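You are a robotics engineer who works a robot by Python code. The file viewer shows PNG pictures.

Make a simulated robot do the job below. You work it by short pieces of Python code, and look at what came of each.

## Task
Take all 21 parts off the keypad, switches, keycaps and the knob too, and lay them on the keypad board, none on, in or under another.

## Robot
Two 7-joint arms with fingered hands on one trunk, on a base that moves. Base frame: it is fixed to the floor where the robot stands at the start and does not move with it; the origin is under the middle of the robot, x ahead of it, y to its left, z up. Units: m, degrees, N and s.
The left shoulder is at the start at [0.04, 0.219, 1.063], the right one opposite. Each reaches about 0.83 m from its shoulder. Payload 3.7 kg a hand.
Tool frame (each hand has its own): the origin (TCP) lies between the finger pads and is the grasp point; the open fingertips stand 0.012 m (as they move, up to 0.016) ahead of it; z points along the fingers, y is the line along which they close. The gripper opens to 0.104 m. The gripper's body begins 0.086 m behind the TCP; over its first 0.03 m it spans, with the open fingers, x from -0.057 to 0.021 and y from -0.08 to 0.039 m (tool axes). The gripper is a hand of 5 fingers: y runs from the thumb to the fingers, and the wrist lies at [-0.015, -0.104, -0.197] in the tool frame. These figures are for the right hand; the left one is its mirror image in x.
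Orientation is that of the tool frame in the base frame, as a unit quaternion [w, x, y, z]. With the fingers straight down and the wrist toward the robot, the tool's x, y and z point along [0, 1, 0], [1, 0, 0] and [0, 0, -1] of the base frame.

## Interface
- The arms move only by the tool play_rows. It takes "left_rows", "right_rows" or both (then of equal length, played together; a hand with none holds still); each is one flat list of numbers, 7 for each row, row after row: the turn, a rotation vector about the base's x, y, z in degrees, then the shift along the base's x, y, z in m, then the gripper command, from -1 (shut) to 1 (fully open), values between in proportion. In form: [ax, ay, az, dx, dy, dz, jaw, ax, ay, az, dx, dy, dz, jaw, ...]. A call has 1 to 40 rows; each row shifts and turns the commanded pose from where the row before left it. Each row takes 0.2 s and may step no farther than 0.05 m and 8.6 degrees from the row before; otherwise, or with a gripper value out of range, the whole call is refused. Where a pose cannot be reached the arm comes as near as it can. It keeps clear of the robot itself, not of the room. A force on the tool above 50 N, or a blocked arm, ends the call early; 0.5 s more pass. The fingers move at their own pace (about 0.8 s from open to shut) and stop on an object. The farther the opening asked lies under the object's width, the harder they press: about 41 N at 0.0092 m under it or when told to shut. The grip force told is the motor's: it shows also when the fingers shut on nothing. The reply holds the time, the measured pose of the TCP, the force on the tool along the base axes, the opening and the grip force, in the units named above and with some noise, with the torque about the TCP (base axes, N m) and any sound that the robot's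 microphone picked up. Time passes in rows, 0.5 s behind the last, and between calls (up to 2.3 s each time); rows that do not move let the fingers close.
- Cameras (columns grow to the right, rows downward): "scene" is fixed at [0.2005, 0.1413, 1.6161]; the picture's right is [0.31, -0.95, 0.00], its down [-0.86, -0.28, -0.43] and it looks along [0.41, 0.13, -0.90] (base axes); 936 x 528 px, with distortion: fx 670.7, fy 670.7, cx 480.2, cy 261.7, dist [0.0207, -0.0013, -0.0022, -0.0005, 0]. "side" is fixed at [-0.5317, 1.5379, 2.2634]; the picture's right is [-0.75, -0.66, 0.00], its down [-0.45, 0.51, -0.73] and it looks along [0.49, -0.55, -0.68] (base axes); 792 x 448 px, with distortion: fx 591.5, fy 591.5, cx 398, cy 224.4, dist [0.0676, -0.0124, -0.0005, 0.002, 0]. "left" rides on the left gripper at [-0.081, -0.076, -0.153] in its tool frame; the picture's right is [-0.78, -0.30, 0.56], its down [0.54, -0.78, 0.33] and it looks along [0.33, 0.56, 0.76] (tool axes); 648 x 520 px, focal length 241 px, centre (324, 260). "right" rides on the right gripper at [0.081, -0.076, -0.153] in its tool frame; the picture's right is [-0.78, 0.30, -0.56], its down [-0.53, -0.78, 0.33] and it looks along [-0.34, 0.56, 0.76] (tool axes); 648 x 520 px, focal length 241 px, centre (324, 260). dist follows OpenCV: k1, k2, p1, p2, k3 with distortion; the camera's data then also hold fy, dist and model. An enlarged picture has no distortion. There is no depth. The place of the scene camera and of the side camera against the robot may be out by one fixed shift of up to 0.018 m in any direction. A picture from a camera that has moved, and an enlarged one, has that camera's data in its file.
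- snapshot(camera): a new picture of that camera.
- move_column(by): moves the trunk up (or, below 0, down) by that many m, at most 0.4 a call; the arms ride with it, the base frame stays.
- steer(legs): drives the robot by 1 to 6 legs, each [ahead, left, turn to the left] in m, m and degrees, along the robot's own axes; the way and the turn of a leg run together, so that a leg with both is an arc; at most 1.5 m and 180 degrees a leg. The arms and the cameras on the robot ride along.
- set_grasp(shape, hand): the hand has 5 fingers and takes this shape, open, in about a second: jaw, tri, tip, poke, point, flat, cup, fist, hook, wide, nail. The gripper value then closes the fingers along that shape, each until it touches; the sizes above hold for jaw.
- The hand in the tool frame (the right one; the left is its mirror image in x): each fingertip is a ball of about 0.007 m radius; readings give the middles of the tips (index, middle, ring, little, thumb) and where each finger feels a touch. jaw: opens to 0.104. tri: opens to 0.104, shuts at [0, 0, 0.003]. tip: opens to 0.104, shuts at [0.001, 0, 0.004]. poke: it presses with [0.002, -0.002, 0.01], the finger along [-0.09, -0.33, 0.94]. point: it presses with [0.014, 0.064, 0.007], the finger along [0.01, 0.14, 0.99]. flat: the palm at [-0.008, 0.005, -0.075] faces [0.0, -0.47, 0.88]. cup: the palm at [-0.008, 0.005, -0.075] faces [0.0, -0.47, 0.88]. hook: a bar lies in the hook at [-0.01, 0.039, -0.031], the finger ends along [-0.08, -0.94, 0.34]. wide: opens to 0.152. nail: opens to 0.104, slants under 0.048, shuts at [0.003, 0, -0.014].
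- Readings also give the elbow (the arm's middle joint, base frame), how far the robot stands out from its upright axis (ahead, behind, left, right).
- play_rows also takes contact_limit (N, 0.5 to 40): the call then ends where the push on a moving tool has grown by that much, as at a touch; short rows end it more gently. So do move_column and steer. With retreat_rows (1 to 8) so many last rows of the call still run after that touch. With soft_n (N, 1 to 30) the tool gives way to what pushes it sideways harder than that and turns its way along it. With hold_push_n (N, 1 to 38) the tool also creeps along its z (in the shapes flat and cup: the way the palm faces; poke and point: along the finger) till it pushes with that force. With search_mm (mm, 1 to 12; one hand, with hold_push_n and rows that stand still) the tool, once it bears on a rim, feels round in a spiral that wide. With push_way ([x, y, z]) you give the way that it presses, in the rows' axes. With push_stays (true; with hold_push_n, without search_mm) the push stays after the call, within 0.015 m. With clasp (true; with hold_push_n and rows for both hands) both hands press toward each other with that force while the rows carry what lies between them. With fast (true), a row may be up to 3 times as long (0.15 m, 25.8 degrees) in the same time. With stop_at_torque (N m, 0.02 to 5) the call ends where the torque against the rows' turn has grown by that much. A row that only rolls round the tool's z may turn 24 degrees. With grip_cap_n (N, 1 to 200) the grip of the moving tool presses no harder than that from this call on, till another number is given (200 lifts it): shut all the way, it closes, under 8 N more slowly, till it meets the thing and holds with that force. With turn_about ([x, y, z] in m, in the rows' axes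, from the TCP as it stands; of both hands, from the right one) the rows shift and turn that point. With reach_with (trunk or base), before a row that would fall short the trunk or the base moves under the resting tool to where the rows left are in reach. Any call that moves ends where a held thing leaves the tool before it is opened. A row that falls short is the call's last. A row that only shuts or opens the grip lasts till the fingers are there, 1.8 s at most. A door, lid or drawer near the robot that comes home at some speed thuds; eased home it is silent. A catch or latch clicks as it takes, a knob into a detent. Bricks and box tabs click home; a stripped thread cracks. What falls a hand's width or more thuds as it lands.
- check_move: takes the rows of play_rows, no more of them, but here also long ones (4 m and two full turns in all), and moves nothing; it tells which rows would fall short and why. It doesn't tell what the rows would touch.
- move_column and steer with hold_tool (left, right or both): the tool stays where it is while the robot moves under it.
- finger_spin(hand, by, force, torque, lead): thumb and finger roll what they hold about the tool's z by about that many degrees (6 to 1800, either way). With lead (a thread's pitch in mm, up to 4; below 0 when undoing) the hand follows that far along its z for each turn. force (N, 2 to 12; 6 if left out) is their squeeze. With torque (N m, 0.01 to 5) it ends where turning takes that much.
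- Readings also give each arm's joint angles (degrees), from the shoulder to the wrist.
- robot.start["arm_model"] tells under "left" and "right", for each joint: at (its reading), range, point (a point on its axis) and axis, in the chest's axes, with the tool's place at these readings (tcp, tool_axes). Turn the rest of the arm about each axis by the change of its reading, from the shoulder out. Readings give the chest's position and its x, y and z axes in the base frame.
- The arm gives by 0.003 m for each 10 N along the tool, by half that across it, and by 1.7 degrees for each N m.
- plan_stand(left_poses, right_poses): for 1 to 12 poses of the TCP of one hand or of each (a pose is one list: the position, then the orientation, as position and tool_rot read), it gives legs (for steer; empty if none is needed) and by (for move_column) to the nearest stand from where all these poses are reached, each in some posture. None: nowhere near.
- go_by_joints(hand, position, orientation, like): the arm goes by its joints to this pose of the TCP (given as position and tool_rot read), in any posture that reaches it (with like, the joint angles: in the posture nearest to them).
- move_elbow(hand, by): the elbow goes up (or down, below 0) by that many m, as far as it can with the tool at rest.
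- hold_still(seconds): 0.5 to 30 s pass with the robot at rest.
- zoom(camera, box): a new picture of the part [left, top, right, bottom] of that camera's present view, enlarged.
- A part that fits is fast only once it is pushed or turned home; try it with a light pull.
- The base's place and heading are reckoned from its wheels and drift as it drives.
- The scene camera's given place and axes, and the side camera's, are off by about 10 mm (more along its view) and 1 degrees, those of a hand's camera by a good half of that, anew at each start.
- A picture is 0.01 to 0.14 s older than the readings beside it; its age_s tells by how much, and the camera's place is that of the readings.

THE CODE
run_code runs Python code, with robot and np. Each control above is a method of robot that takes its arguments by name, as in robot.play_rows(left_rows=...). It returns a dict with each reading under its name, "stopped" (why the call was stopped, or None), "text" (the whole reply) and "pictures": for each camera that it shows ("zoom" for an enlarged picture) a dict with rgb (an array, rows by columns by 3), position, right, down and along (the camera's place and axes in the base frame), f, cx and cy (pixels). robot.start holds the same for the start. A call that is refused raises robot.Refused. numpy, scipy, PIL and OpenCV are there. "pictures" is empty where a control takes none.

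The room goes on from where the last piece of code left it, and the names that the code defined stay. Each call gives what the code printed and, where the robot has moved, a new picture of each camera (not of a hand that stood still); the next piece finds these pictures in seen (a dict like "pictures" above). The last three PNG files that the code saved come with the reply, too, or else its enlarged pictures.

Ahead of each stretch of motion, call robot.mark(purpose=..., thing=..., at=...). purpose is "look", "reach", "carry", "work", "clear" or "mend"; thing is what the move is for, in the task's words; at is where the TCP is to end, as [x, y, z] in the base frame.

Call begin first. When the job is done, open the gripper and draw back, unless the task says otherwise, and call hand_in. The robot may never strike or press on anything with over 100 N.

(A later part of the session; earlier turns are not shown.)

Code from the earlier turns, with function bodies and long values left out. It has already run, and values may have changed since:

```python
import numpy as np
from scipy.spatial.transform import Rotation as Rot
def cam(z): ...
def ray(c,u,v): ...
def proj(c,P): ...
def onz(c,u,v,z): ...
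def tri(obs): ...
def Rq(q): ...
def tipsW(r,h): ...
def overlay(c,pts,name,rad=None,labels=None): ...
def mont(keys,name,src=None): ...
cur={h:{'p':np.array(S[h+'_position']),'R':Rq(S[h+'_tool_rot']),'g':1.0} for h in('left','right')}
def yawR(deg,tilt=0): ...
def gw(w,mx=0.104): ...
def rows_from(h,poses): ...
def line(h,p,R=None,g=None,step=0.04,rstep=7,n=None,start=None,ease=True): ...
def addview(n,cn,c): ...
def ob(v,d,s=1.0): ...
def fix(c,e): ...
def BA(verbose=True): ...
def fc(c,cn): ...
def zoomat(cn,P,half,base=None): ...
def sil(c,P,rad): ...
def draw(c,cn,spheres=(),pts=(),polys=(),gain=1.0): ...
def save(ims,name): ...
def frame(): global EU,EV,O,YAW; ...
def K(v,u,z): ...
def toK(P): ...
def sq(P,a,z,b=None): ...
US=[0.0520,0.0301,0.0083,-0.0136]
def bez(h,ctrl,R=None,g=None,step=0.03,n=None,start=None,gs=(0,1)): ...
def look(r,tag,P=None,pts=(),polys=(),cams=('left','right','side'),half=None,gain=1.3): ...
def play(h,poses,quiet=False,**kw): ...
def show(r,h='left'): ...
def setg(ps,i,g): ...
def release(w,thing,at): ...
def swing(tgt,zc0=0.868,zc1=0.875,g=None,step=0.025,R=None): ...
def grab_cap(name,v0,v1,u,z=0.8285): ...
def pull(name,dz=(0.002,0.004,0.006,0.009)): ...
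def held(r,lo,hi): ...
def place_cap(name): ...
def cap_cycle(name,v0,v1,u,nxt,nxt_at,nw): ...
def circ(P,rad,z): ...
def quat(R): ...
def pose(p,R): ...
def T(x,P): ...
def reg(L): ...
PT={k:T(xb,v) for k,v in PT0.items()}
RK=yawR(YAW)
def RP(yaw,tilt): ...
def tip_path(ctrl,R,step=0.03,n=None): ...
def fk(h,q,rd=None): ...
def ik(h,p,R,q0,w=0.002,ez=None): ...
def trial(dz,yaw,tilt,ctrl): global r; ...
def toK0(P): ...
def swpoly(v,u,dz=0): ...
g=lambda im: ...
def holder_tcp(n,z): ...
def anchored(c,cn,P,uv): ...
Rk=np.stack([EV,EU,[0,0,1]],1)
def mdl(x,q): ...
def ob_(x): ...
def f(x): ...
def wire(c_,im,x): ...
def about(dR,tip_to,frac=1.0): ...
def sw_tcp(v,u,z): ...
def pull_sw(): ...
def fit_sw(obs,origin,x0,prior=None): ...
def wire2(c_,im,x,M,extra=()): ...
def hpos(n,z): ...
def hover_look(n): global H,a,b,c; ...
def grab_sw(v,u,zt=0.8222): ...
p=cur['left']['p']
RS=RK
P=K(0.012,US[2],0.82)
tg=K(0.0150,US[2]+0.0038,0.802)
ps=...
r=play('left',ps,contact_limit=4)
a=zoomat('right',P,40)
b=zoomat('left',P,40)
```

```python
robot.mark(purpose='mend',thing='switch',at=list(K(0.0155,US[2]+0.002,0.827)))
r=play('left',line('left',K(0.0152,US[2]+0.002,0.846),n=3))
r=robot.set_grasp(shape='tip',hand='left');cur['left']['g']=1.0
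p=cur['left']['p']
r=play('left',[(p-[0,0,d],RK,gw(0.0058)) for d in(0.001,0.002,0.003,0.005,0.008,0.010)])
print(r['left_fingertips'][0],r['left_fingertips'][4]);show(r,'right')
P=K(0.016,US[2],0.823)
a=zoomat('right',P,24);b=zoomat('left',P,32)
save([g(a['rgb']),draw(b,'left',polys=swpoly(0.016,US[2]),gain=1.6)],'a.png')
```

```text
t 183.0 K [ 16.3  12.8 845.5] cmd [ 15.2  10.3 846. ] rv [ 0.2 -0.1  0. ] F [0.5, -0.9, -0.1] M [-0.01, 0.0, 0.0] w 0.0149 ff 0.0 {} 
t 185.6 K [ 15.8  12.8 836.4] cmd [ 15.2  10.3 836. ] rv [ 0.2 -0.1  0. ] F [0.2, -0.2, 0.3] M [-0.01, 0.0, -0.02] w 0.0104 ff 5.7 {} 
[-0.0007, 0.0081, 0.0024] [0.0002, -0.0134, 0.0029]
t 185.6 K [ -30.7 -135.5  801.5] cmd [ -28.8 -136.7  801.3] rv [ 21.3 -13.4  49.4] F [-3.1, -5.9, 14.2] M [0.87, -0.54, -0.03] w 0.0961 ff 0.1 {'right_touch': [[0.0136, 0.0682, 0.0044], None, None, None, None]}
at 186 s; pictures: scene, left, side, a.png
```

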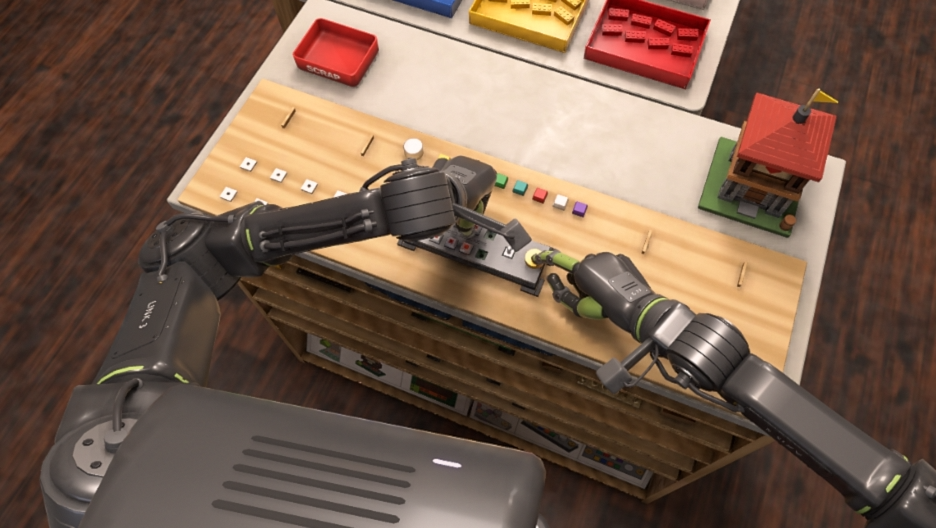

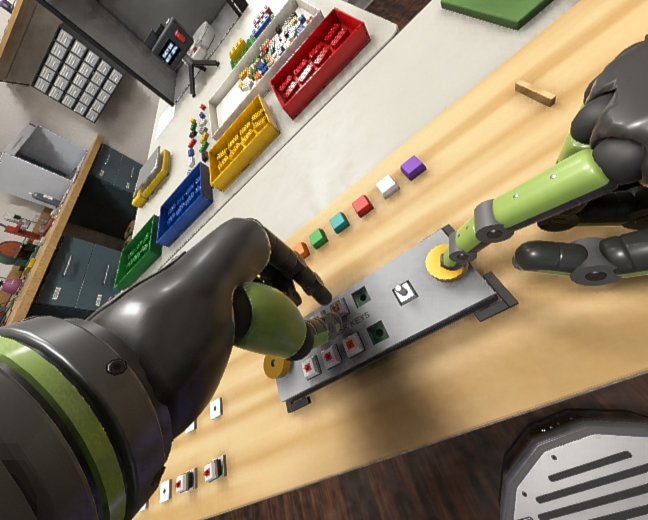

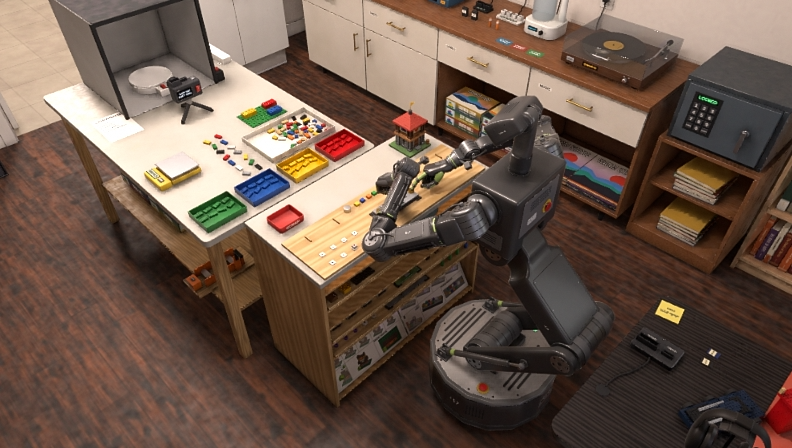

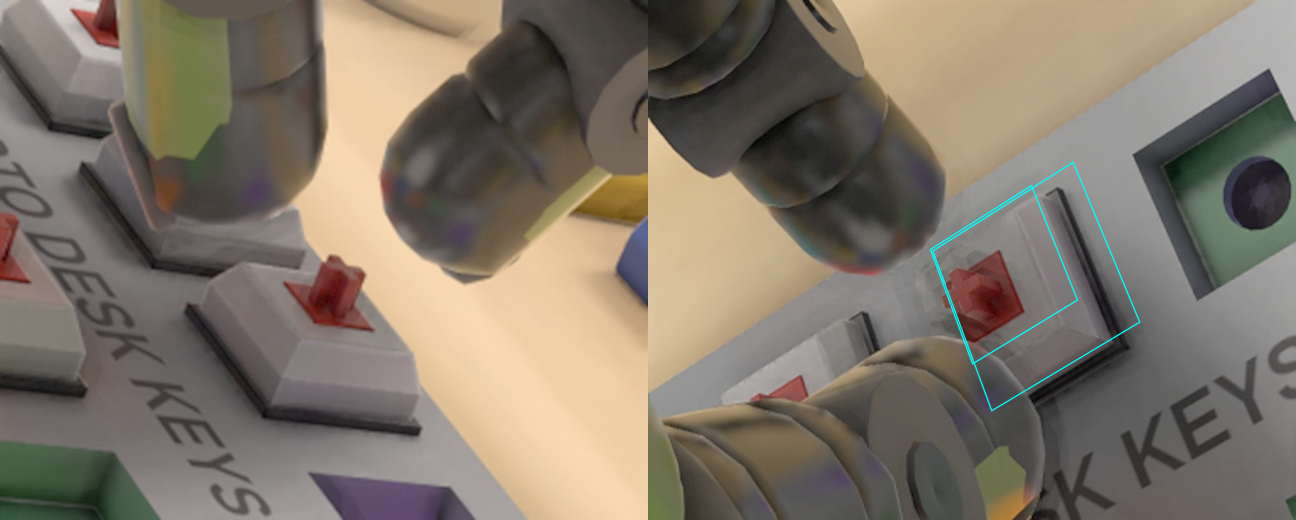

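```python
tg=K(0.0146,US[2]-0.0002,0.825)
ps=[(np.r_[tg[:2],z],RS,cur['left']['g']) for z in(0.834,0.831,0.8285,0.8265,0.8245)]
r=play('left',ps,contact_limit=4)
print(r['left_fingertips'][0],r['left_fingertips'][4]);show(r,'right')
a=zoomat('right',P,24);b=zoomat('left',P,32)
save([g(a['rgb']),draw(b,'left',polys=swpoly(0.016,US[2]),gain=1.6)],'a.png')
```

```text
t 187.4 K [ 15.3   8.8 828. ] cmd [ 14.6   8.1 828. ] rv [ 0.2 -0.1  0. ] F [1.1, -0.8, 1.4] M [0.0, -0.04, -0.02] w 0.0062 ff 0.1 {'left_touch': [[-0.0013, 0.0073, 0.0079], None, None, None, None]} STOP stopped in row 5 (left hand): the force on the tool changed by as much as was asked; the commanded pose now lies on the row's line, as far along as the tool got
[-0.0009, 0.0097, 0.0043] [-0.0001, -0.0118, 0.0027]
t 187.4 K [ -30.7 -136.4  803. ] cmd [ -28.8 -136.7  801.3] rv [ 21.4 -13.5  49.5] F [-2.6, -6.8, 14.8] M [0.93, -0.51, -0.11] w 0.0002 ff 0.0 {'right_touch': [[0.0134, 0.0668, 0.0051], None, None, None, None]} STOP stopped in row 5 (left hand): the force on the tool changed by as much as was asked; the commanded pose now lies on the row's line, as far along as the tool got
at 187 s; pictures: scene, right, left, side, a.png
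```

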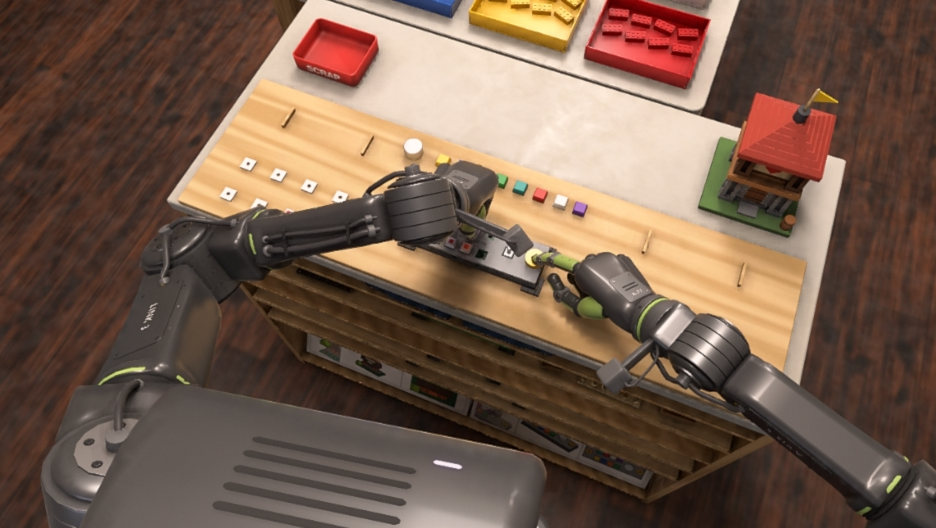

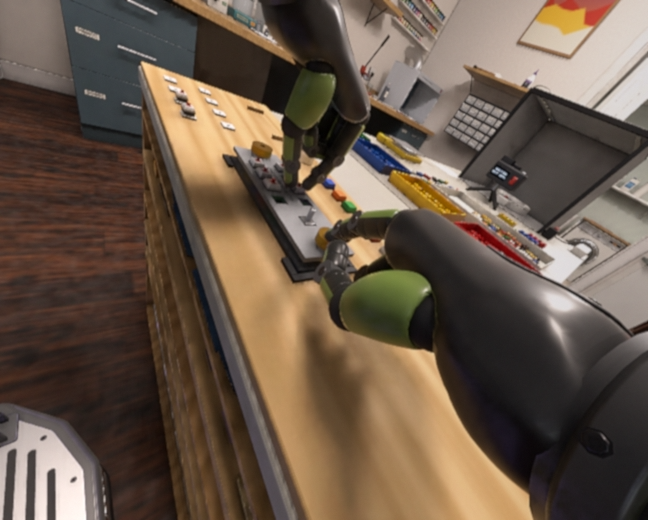

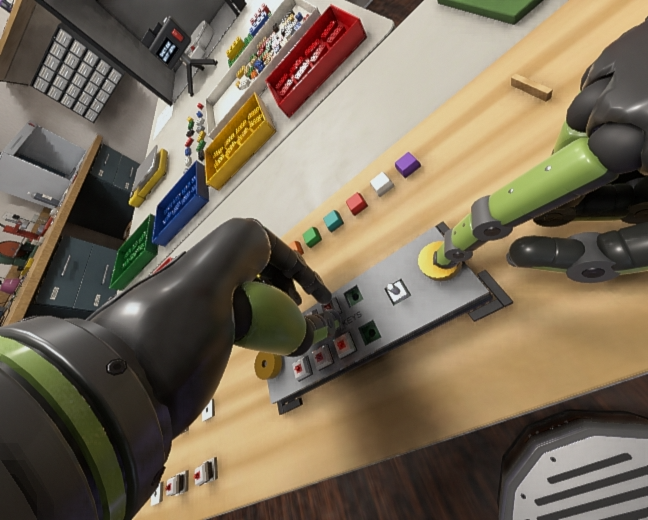

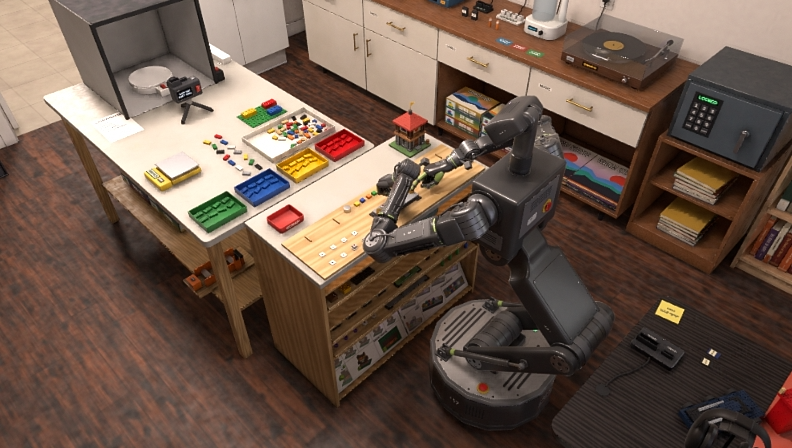

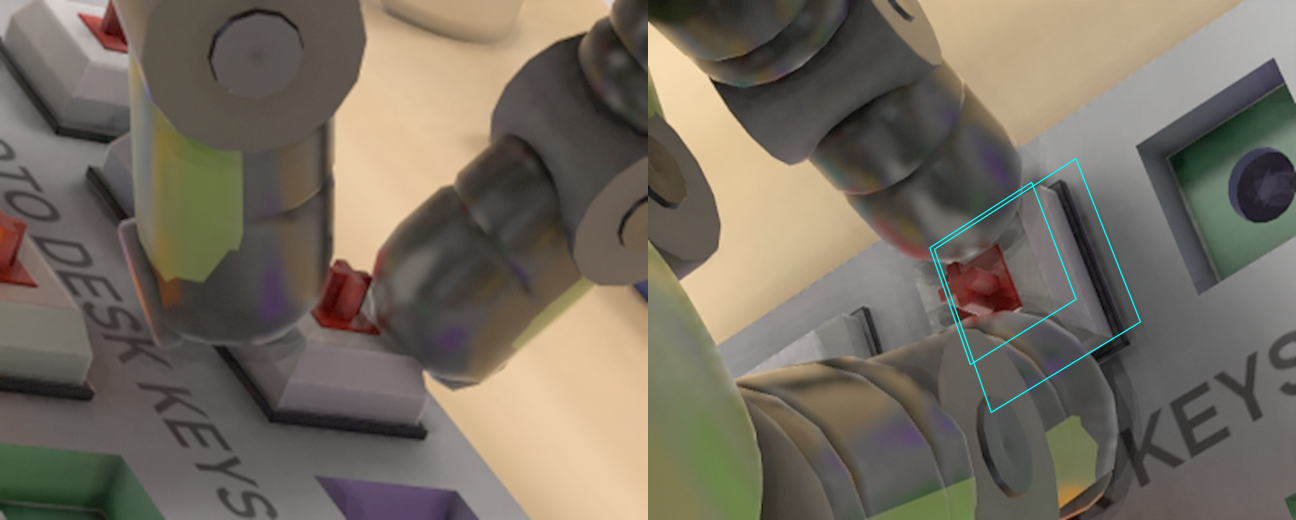

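```python
p=cur['left']['p']-[0,0,0.0025]+EV*0.0003
r=play('left',[(p,RS,cur['left']['g']),(p,RS,-1),(p,RS,-1)],grip_cap_n=22)
print(r['left_fingertips'][0],r['left_fingertips'][4]);show(r,'right')
a=zoomat('right',P,24);b=zoomat('left',P,32)
save([g(a['rgb']),draw(b,'left',polys=swpoly(0.016,US[2]),gain=1.6)],'a.png')
```

```text
t 188.5 K [ 16.3   9.1 825.9] cmd [ 14.9   8.1 825.5] rv [ 0.2 -0.2 -0.1] F [1.1, -0.1, 6.5] M [0.0, -0.02, 0.02] w 0.0048 ff 6.2 {'left_touch': [[-0.001, 0.0063, 0.0079], None, None, None, [0.0003, -0.0043, 0.0082]]} 
[-0.0012, 0.0077, 0.0041] [0.0013, -0.0069, 0.0028]
t 188.5 K [ -30.8 -136.5  802.9] cmd [ -28.8 -136.7  801.3] rv [ 21.3 -13.5  49.4] F [-2.3, -6.7, 13.8] M [0.88, -0.54, -0.06] w 0.0002 ff 0.0 {'right_touch': [[0.0141, 0.066, 0.0056], None, None, None, None]}
at 188 s; pictures: scene, side, a.png
```

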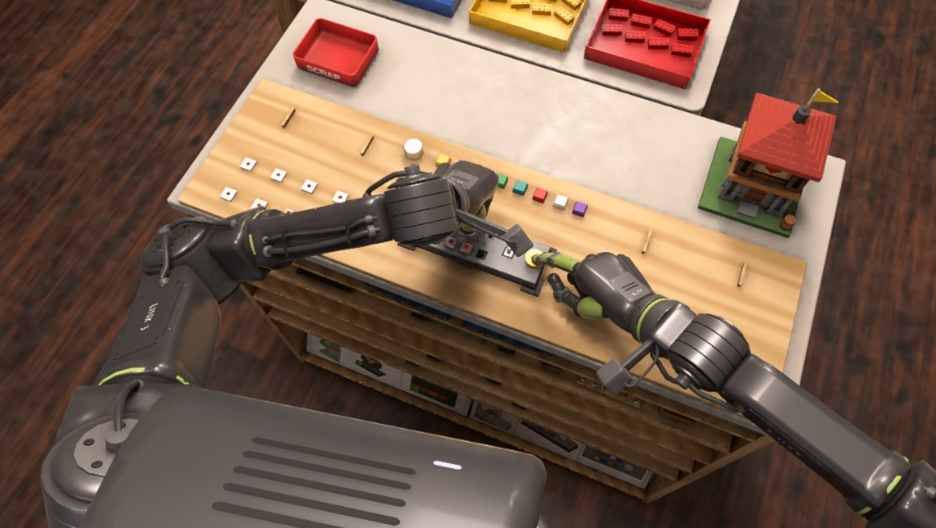

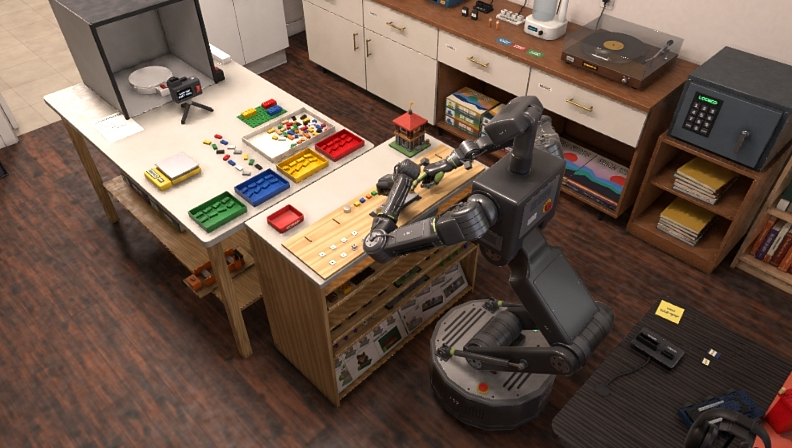

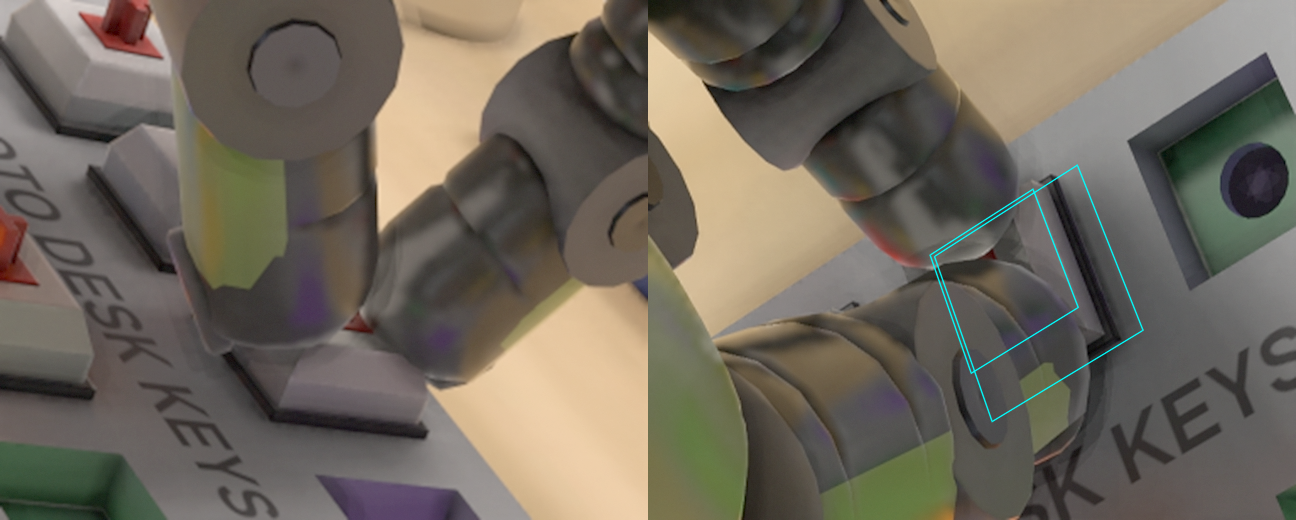

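```python
r=play('left',[(p,RS,-1)]*4,grip_cap_n=22)
print(r['left_fingertips'][0],r['left_fingertips'][4]);show(r,'right')
a=zoomat('right',P,24);b=zoomat('left',P,32)
save([g(a['rgb']),g(b['rgb'])],'a.png')
```

```text
t 189.6 K [ 15.9   9.3 827.4] cmd [ 14.9   8.1 825.5] rv [ 0.2 -0.3 -0.1] F [0.4, 0.0, 7.2] M [-0.02, -0.05, 0.01] w 0.0033 ff 5.2 {'left_touch': [[0.0004, 0.0069, 0.0084], None, None, None, [0.0, -0.0019, 0.0067]]} 
[-0.0009, 0.0068, 0.0032] [0.0001, -0.0048, 0.0018]
t 189.6 K [ -29.3 -136.   802.6] cmd [ -28.8 -136.7  801.3] rv [ 21.1 -13.4  49.3] F [-3.4, -7.1, 13.4] M [0.9, -0.55, -0.06] w 0.096 ff 0.1 {'right_touch': [[0.0149, 0.0684, 0.004], None, None, None, None]}
at 190 s; pictures: scene, right, side, a.png
```

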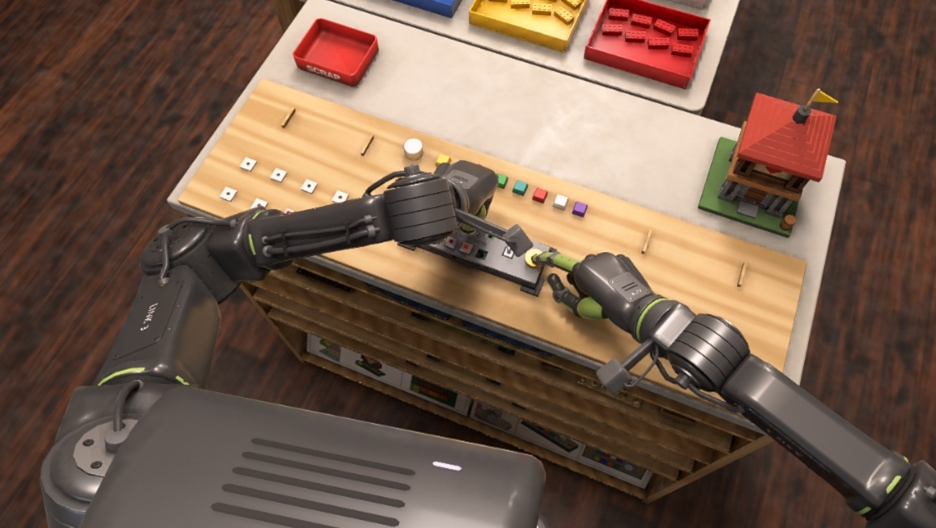

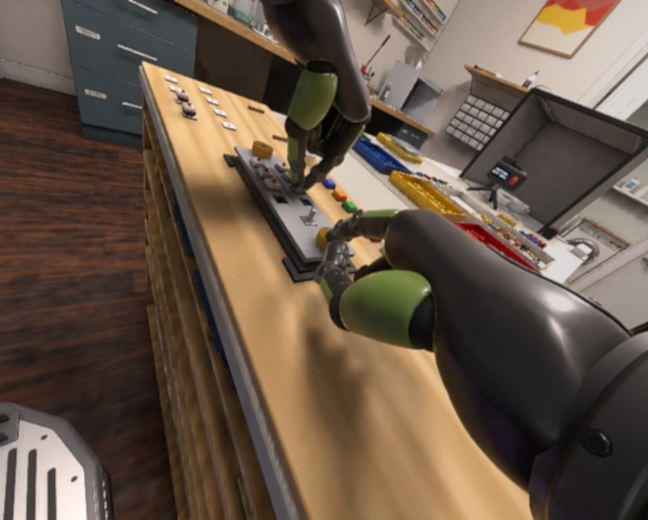

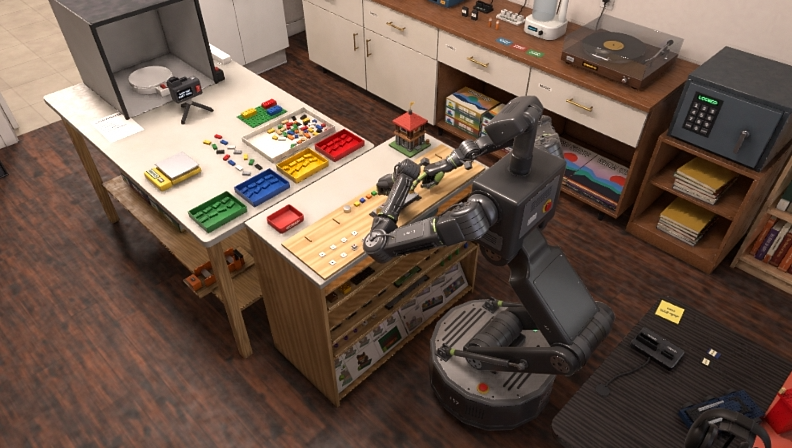

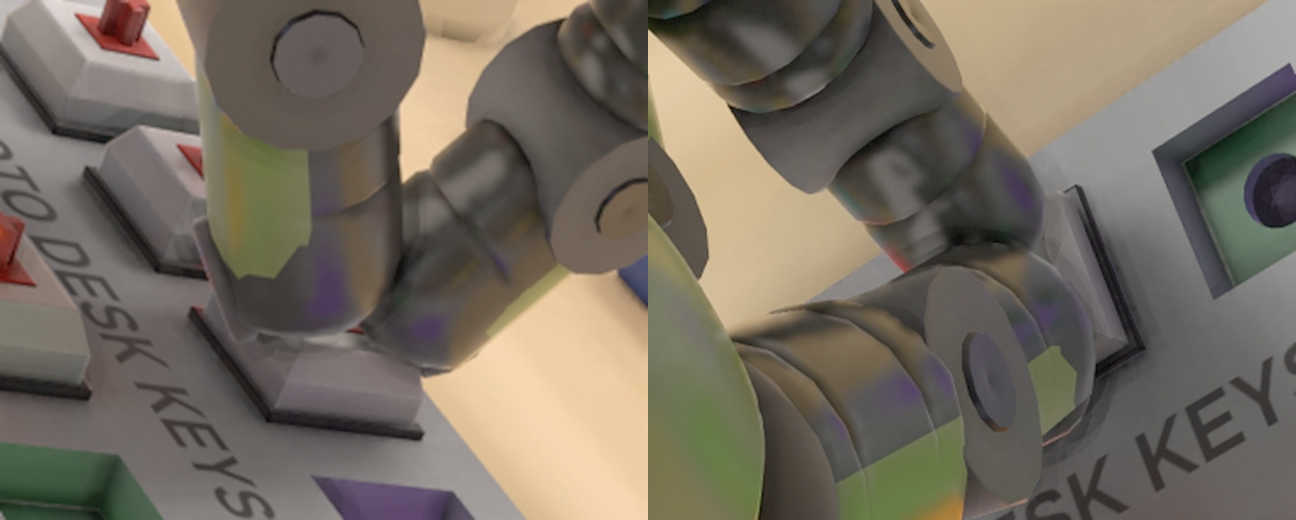

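```python
RT=Rot.from_rotvec(EU*np.radians(-5))*RK
robot.mark(purpose='mend',thing='switch',at=list(K(0.0145,US[2]+0.001,0.822)))
q=K(0.0142,US[2]+0.0008,0.829)
r=play('left',[(q,RT,gw(0.0165)),(q,RT,gw(0.0165))])
if r['stopped']: r=play('left',[(q,RT,gw(0.0165)),(q,RT,gw(0.0165))])
r=play('left',[(np.r_[q[:2],z],RT,gw(0.0165)) for z in(0.827,0.825,0.823,0.8215)],contact_limit=5)
print(r['left_fingertips'][0],r['left_fingertips'][4]);show(r,'right')
P=K(0.016,US[2],0.82)
a=zoomat('right',P,28);b=zoomat('left',P,32)
save([g(a['rgb']),draw(b,'left',polys=swpoly(0.016,US[2]),gain=1.6)],'a.png')
```

```text
t 190.5 K [ 13.5  11.3 827.4] cmd [ 14.2   9.1 829. ] rv [-0.5 -4.7 -0.1] F [-0.5, -0.3, 1.1] M [0.06, 0.01, 0.01] w 0.0154 ff 0.0 {} 
t 191.7 K [ 15.7  10.4 826.4] cmd [ 14.2   9.1 826.4] rv [-0.2 -5.2 -0.1] F [0.3, -0.1, 0.6] M [-0.01, 0.0, 0.02] w 0.0177 ff 0.1 {'left_touch': [None, None, None, None, [-0.0041, -0.0193, 0.0121]]} STOP stopped in row 4 (left hand): the force on the tool changed by as much as was asked; the commanded pose now lies on the row's line, as far along as the tool got
[0.0, 0.0151, 0.0046] [-0.0002, -0.0157, 0.0037]
t 191.7 K [ -31.3 -136.4  802.8] cmd [ -28.8 -136.7  801.3] rv [ 21.2 -13.3  49.4] F [-3.9, -7.3, 14.8] M [0.91, -0.54, -0.07] w 0.0002 ff 0.0 {'right_touch': [[0.015, 0.0675, 0.004], None, None, None, None]} STOP stopped in row 4 (left hand): the force on the tool changed by as much as was asked; the commanded pose now lies on the row's line, as far along as the tool got
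at 192 s; pictures: scene, right, left, side, a.png
```

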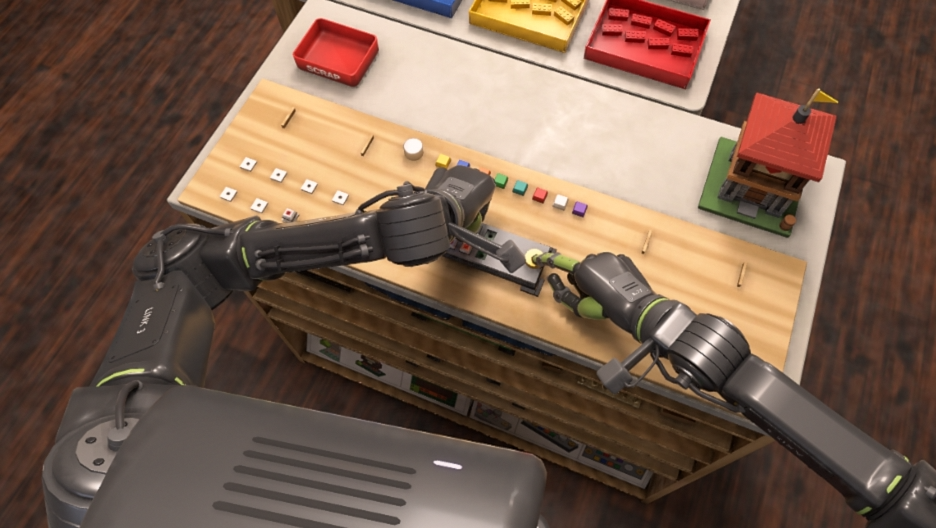

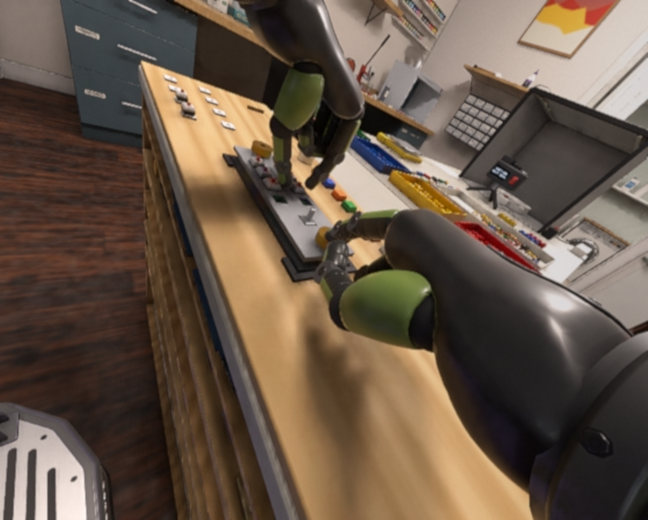

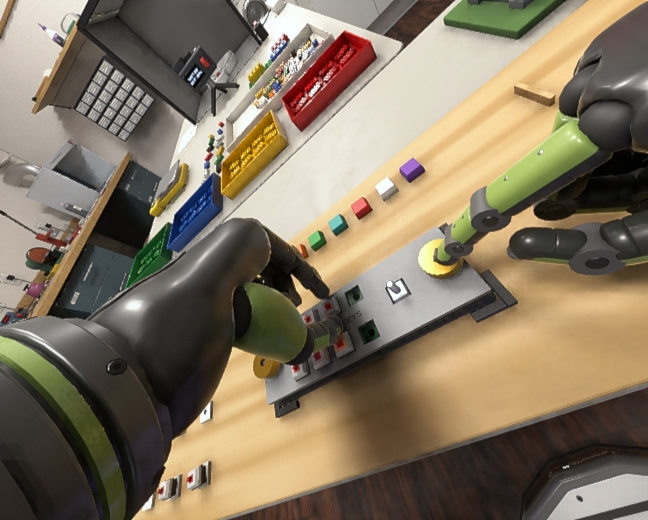

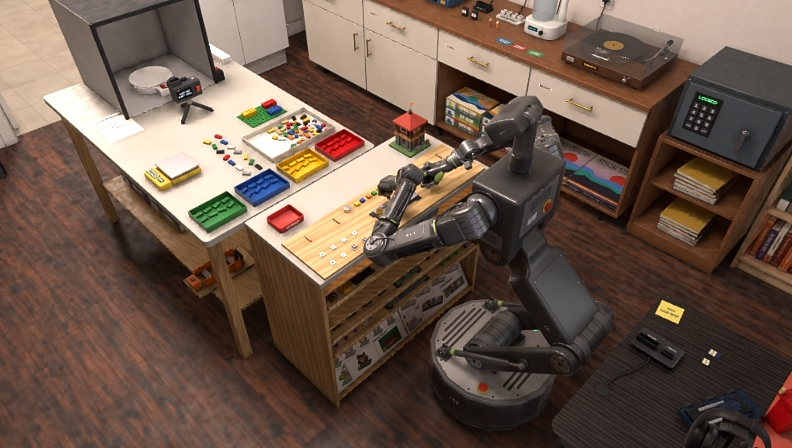

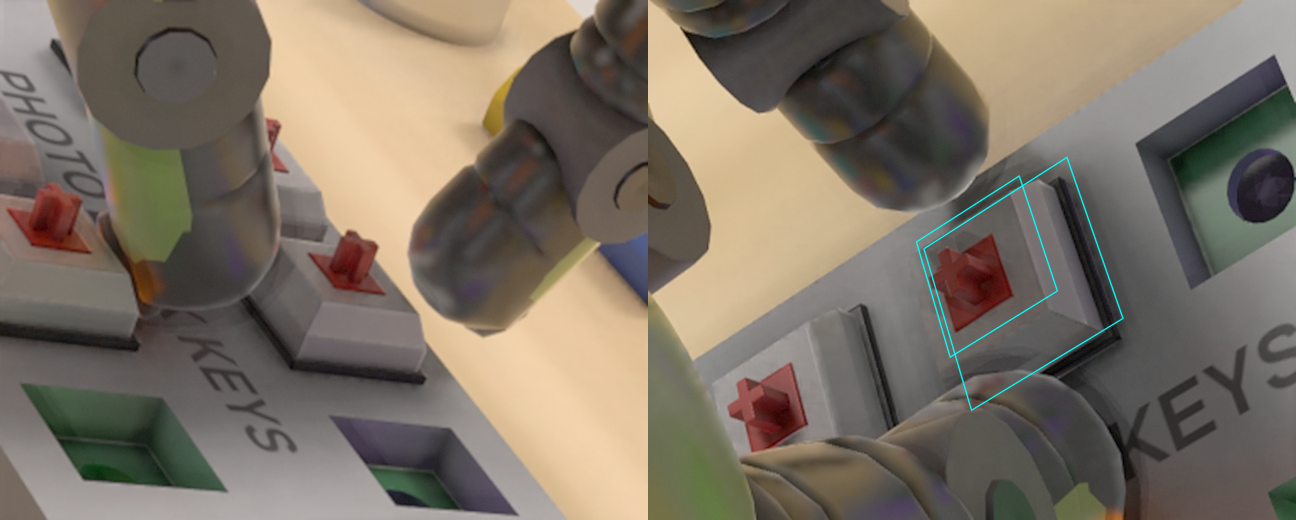

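```python
p=cur['left']['p'].copy();p[2]=0.8218
r=play('left',[(np.r_[p[:2],0.824],RT,cur['left']['g']),(p,RT,cur['left']['g']),(p,RT,cur['left']['g']),(p,RT,-1),(p,RT,-1),(p,RT,-1),(p,RT,-1)],grip_cap_n=24)
print(r['left_fingertips'][0],r['left_fingertips'][4]);show(r,'right')
a=zoomat('right',P,28);b=zoomat('left',P,32)
save([g(a['rgb']),g(b['rgb'])],'a.png')
```

```text
t 194.1 K [ 14.1  10.5 824.9] cmd [ 14.2   9.1 821.8] rv [-0.4 -5.5  0. ] F [-0.9, 0.5, 4.8] M [0.01, -0.05, 0.01] w 0.0009 ff 10.5 {'left_touch': [[0.0021, 0.0084, 0.0096], None, None, None, [0.0033, -0.0058, 0.0087]]} 
[-0.0021, 0.007, 0.0036] [-0.0006, -0.0043, 0.0015]
t 194.1 K [ -29.6 -136.   801.8] cmd [ -28.8 -136.7  801.3] rv [ 21.2 -13.5  49.4] F [-4.0, -6.8, 13.2] M [0.91, -0.56, -0.08] w 0.096 ff 0.1 {'right_touch': [[0.0153, 0.0672, 0.0036], None, None, None, None]}
at 194 s; pictures: scene, right, left, side, a.png
```

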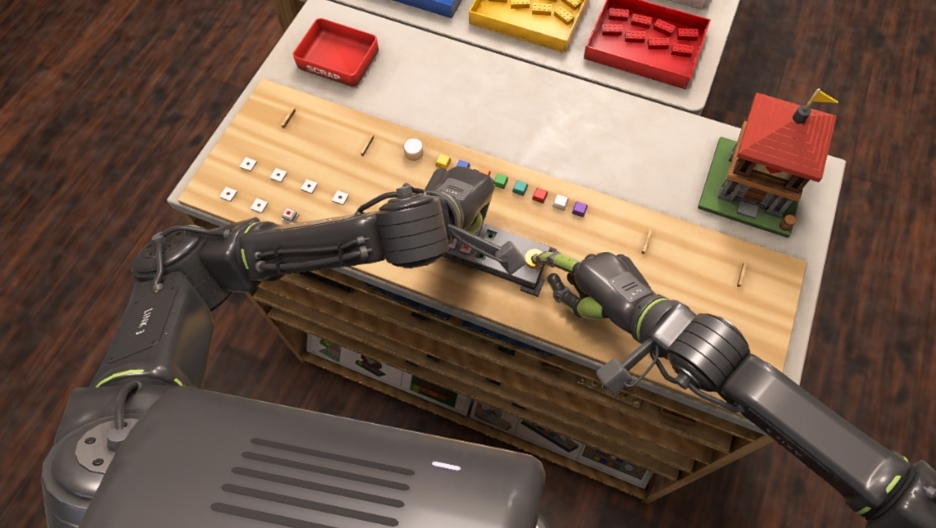

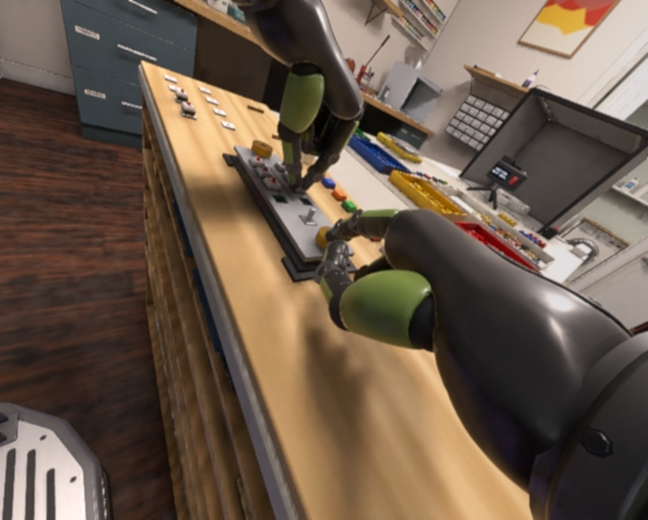

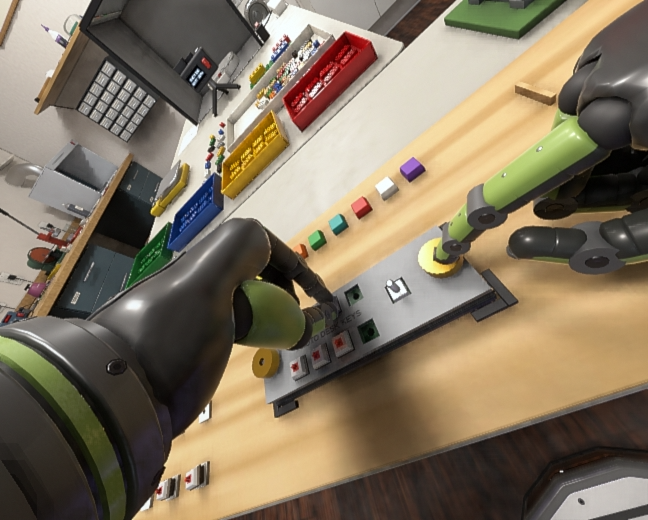

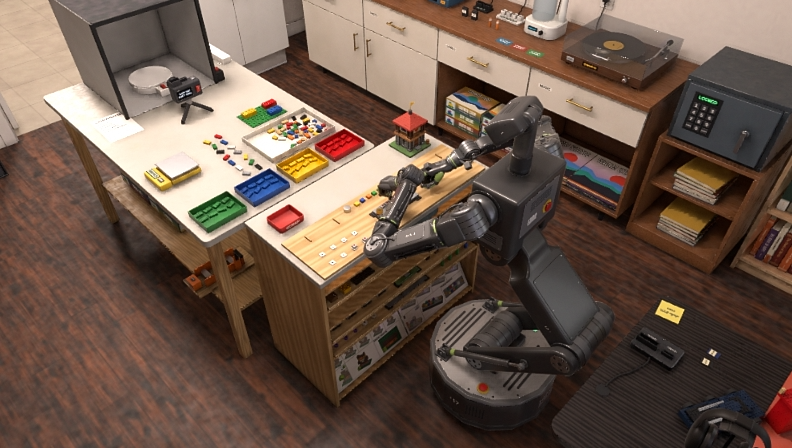

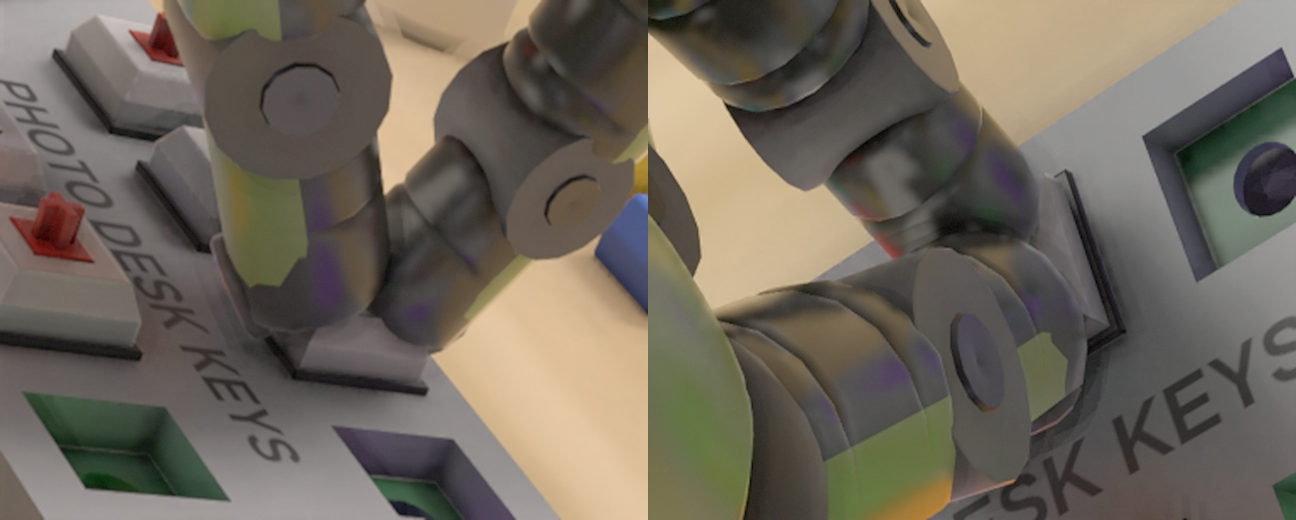

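```python
robot.mark(purpose='work',thing='switch',at=list(np.r_[p[:2],0.840]))
r=play('left',[(np.r_[p[:2],z],RT,-1) for z in(0.8225,0.8235,0.825,0.8265,0.828,0.8295)])
print(r['left_fingertips'][0],r['left_fingertips'][4]);show(r,'right')
if r.get('heard') and held(r,0.011,0.018):
    r=play('left',[(np.r_[p[:2],z],RT,-1) for z in(0.832,0.836,0.840)],contact_limit=10)
P=np.array(r['left_position'])-[0,0,0.01]
a=zoomat('right',P,28);b=zoomat('left',P,32)
save([g(a['rgb']),g(b['rgb'])],'a.png')
```

```text
t 196.5 K [ 14.   11.  831.9] cmd [ 14.2   9.1 829.5] rv [-0.3 -5.3 -0.1] F [1.6, -1.1, 1.7] M [-0.06, -0.01, 0.01] w 0.0007 ff 24.1 {'left_touch': [[0.0028, 0.0089, 0.0114], None, None, None, [0.0065, -0.0053, 0.0088]], 'heard': 'pop'} 
[-0.0022, 0.0075, 0.0037] [0.0015, -0.0032, 0.0015]
t 196.5 K [ -29.5 -136.1  802. ] cmd [ -28.8 -136.7  801.3] rv [ 21.3 -13.5  49.4] F [-3.4, -4.8, 14.7] M [0.93, -0.59, -0.04] w 0.0004 ff 0.1 {'right_touch': [[0.0158, 0.0675, 0.0034], None, None, None, None], 'heard': 'pop'} 
t 198.2 K [ 14.3  10.5 839.4] cmd [ 14.2   9.1 840. ] rv [-0.2 -5.2 -0.1] F [-0.3, -0.5, -0.2] M [0.0, 0.01, 0.02] w 0.0006 ff 23.9 {'left_touch': [[0.0033, 0.0092, 0.0111], None, None, None, [0.0045, -0.0052, 0.0088]]}
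at 198 s; pictures: scene, left, side, a.png
```

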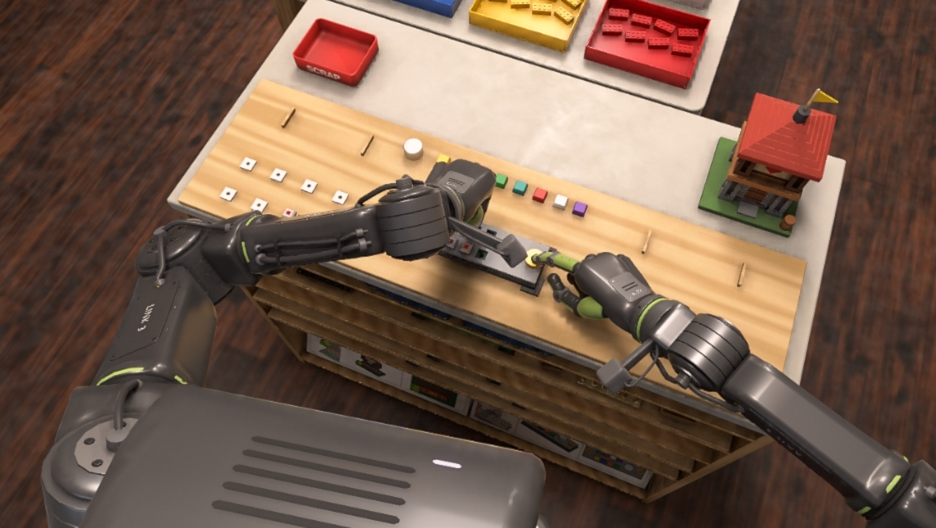

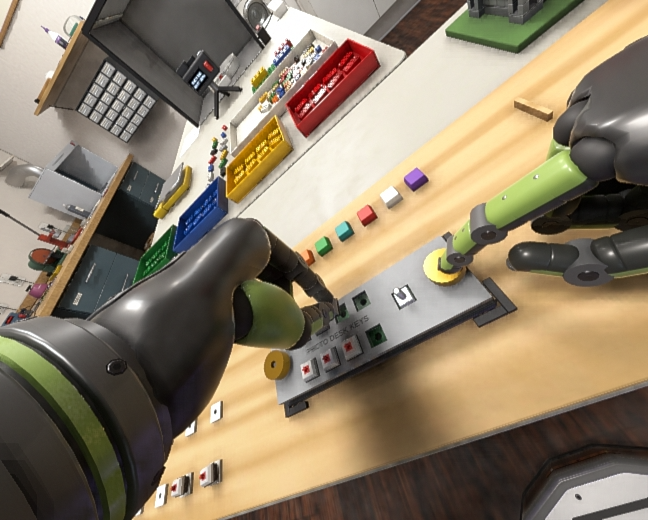

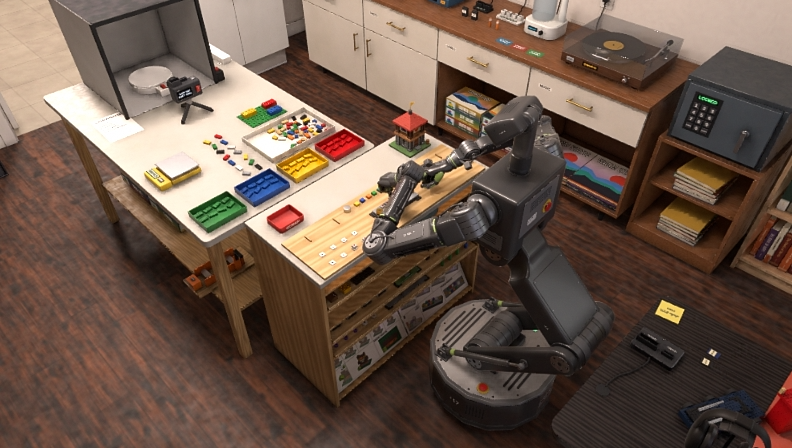

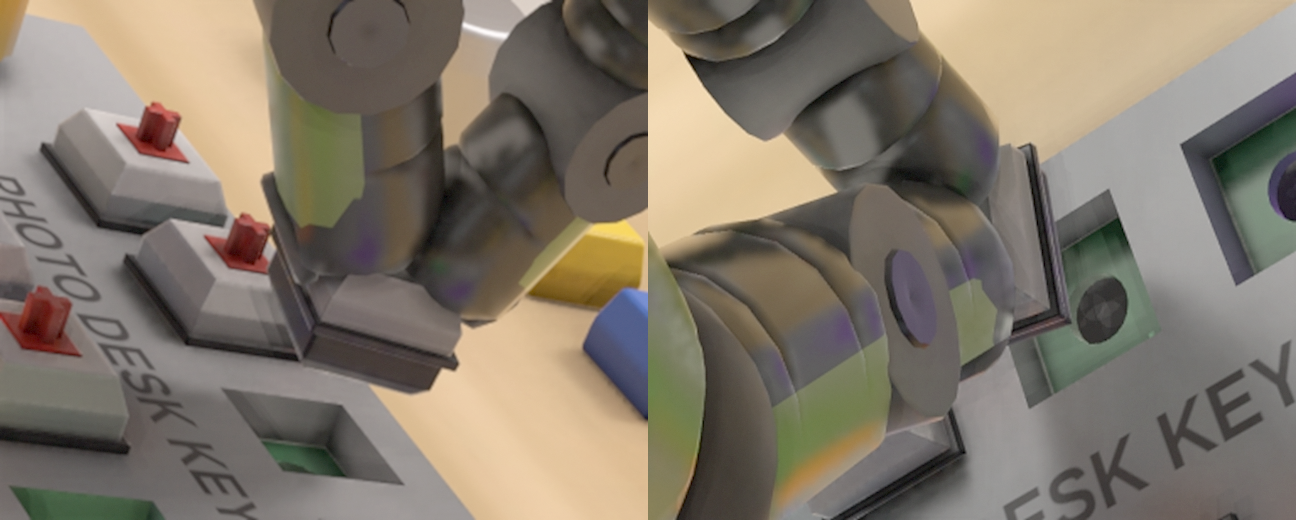

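```python
def Rlev(rv,ru,rz): return Rot.from_rotvec(Rk@np.radians([rv,ru,rz]))*RK
def carry_sw(n,R,off,z=0.823):
    p=cur['left']['p'];tg=np.array([PT[n][0],PT[n][1],z])+EV*off[0]+EU*off[1]
    robot.mark(purpose='carry',thing='switch',at=list(tg-[0,0,0.009]))
    ps=bez('left',[[p[0],p[1],0.882],[tg[0],tg[1],0.89],tg],R=R,step=0.03)
    t=robot.check_move(left_rows=rows_from('left',ps))['text'].split('\n')[0]
    assert 'every row' in t,t
    r=play('left',ps);print(r['left_elbow']);show(r,'right')
    return r
r=carry_sw('HN0',Rlev(-10,-7,8),(-0.0055,0.0013))
hover_look('HN0')
```

```text
t 201.9 K [-59.6 362.6 823.2] cmd [-60.7 361.2 823. ] rv [-10.3  -6.5   7.7] F [0.2, -0.1, -0.2] M [0.0, -0.03, -0.03] w 0.0006 ff 23.6 {'left_touch': [[0.0024, 0.0084, 0.0111], None, None, None, [0.0051, -0.0051, 0.0095]]} 
[0.1689, 0.7529, 1.1242]
t 201.9 K [ -29.3 -137.3  803. ] cmd [ -28.8 -136.7  801.3] rv [ 21.2 -13.5  49.3] F [-2.3, -6.9, 14.5] M [0.92, -0.52, -0.12] w 0.0959 ff 0.2 {'right_touch': [[0.0149, 0.0666, 0.0043], None, None, None, None]}
at 202 s; pictures: scene, left, side, a.png, b.png
```

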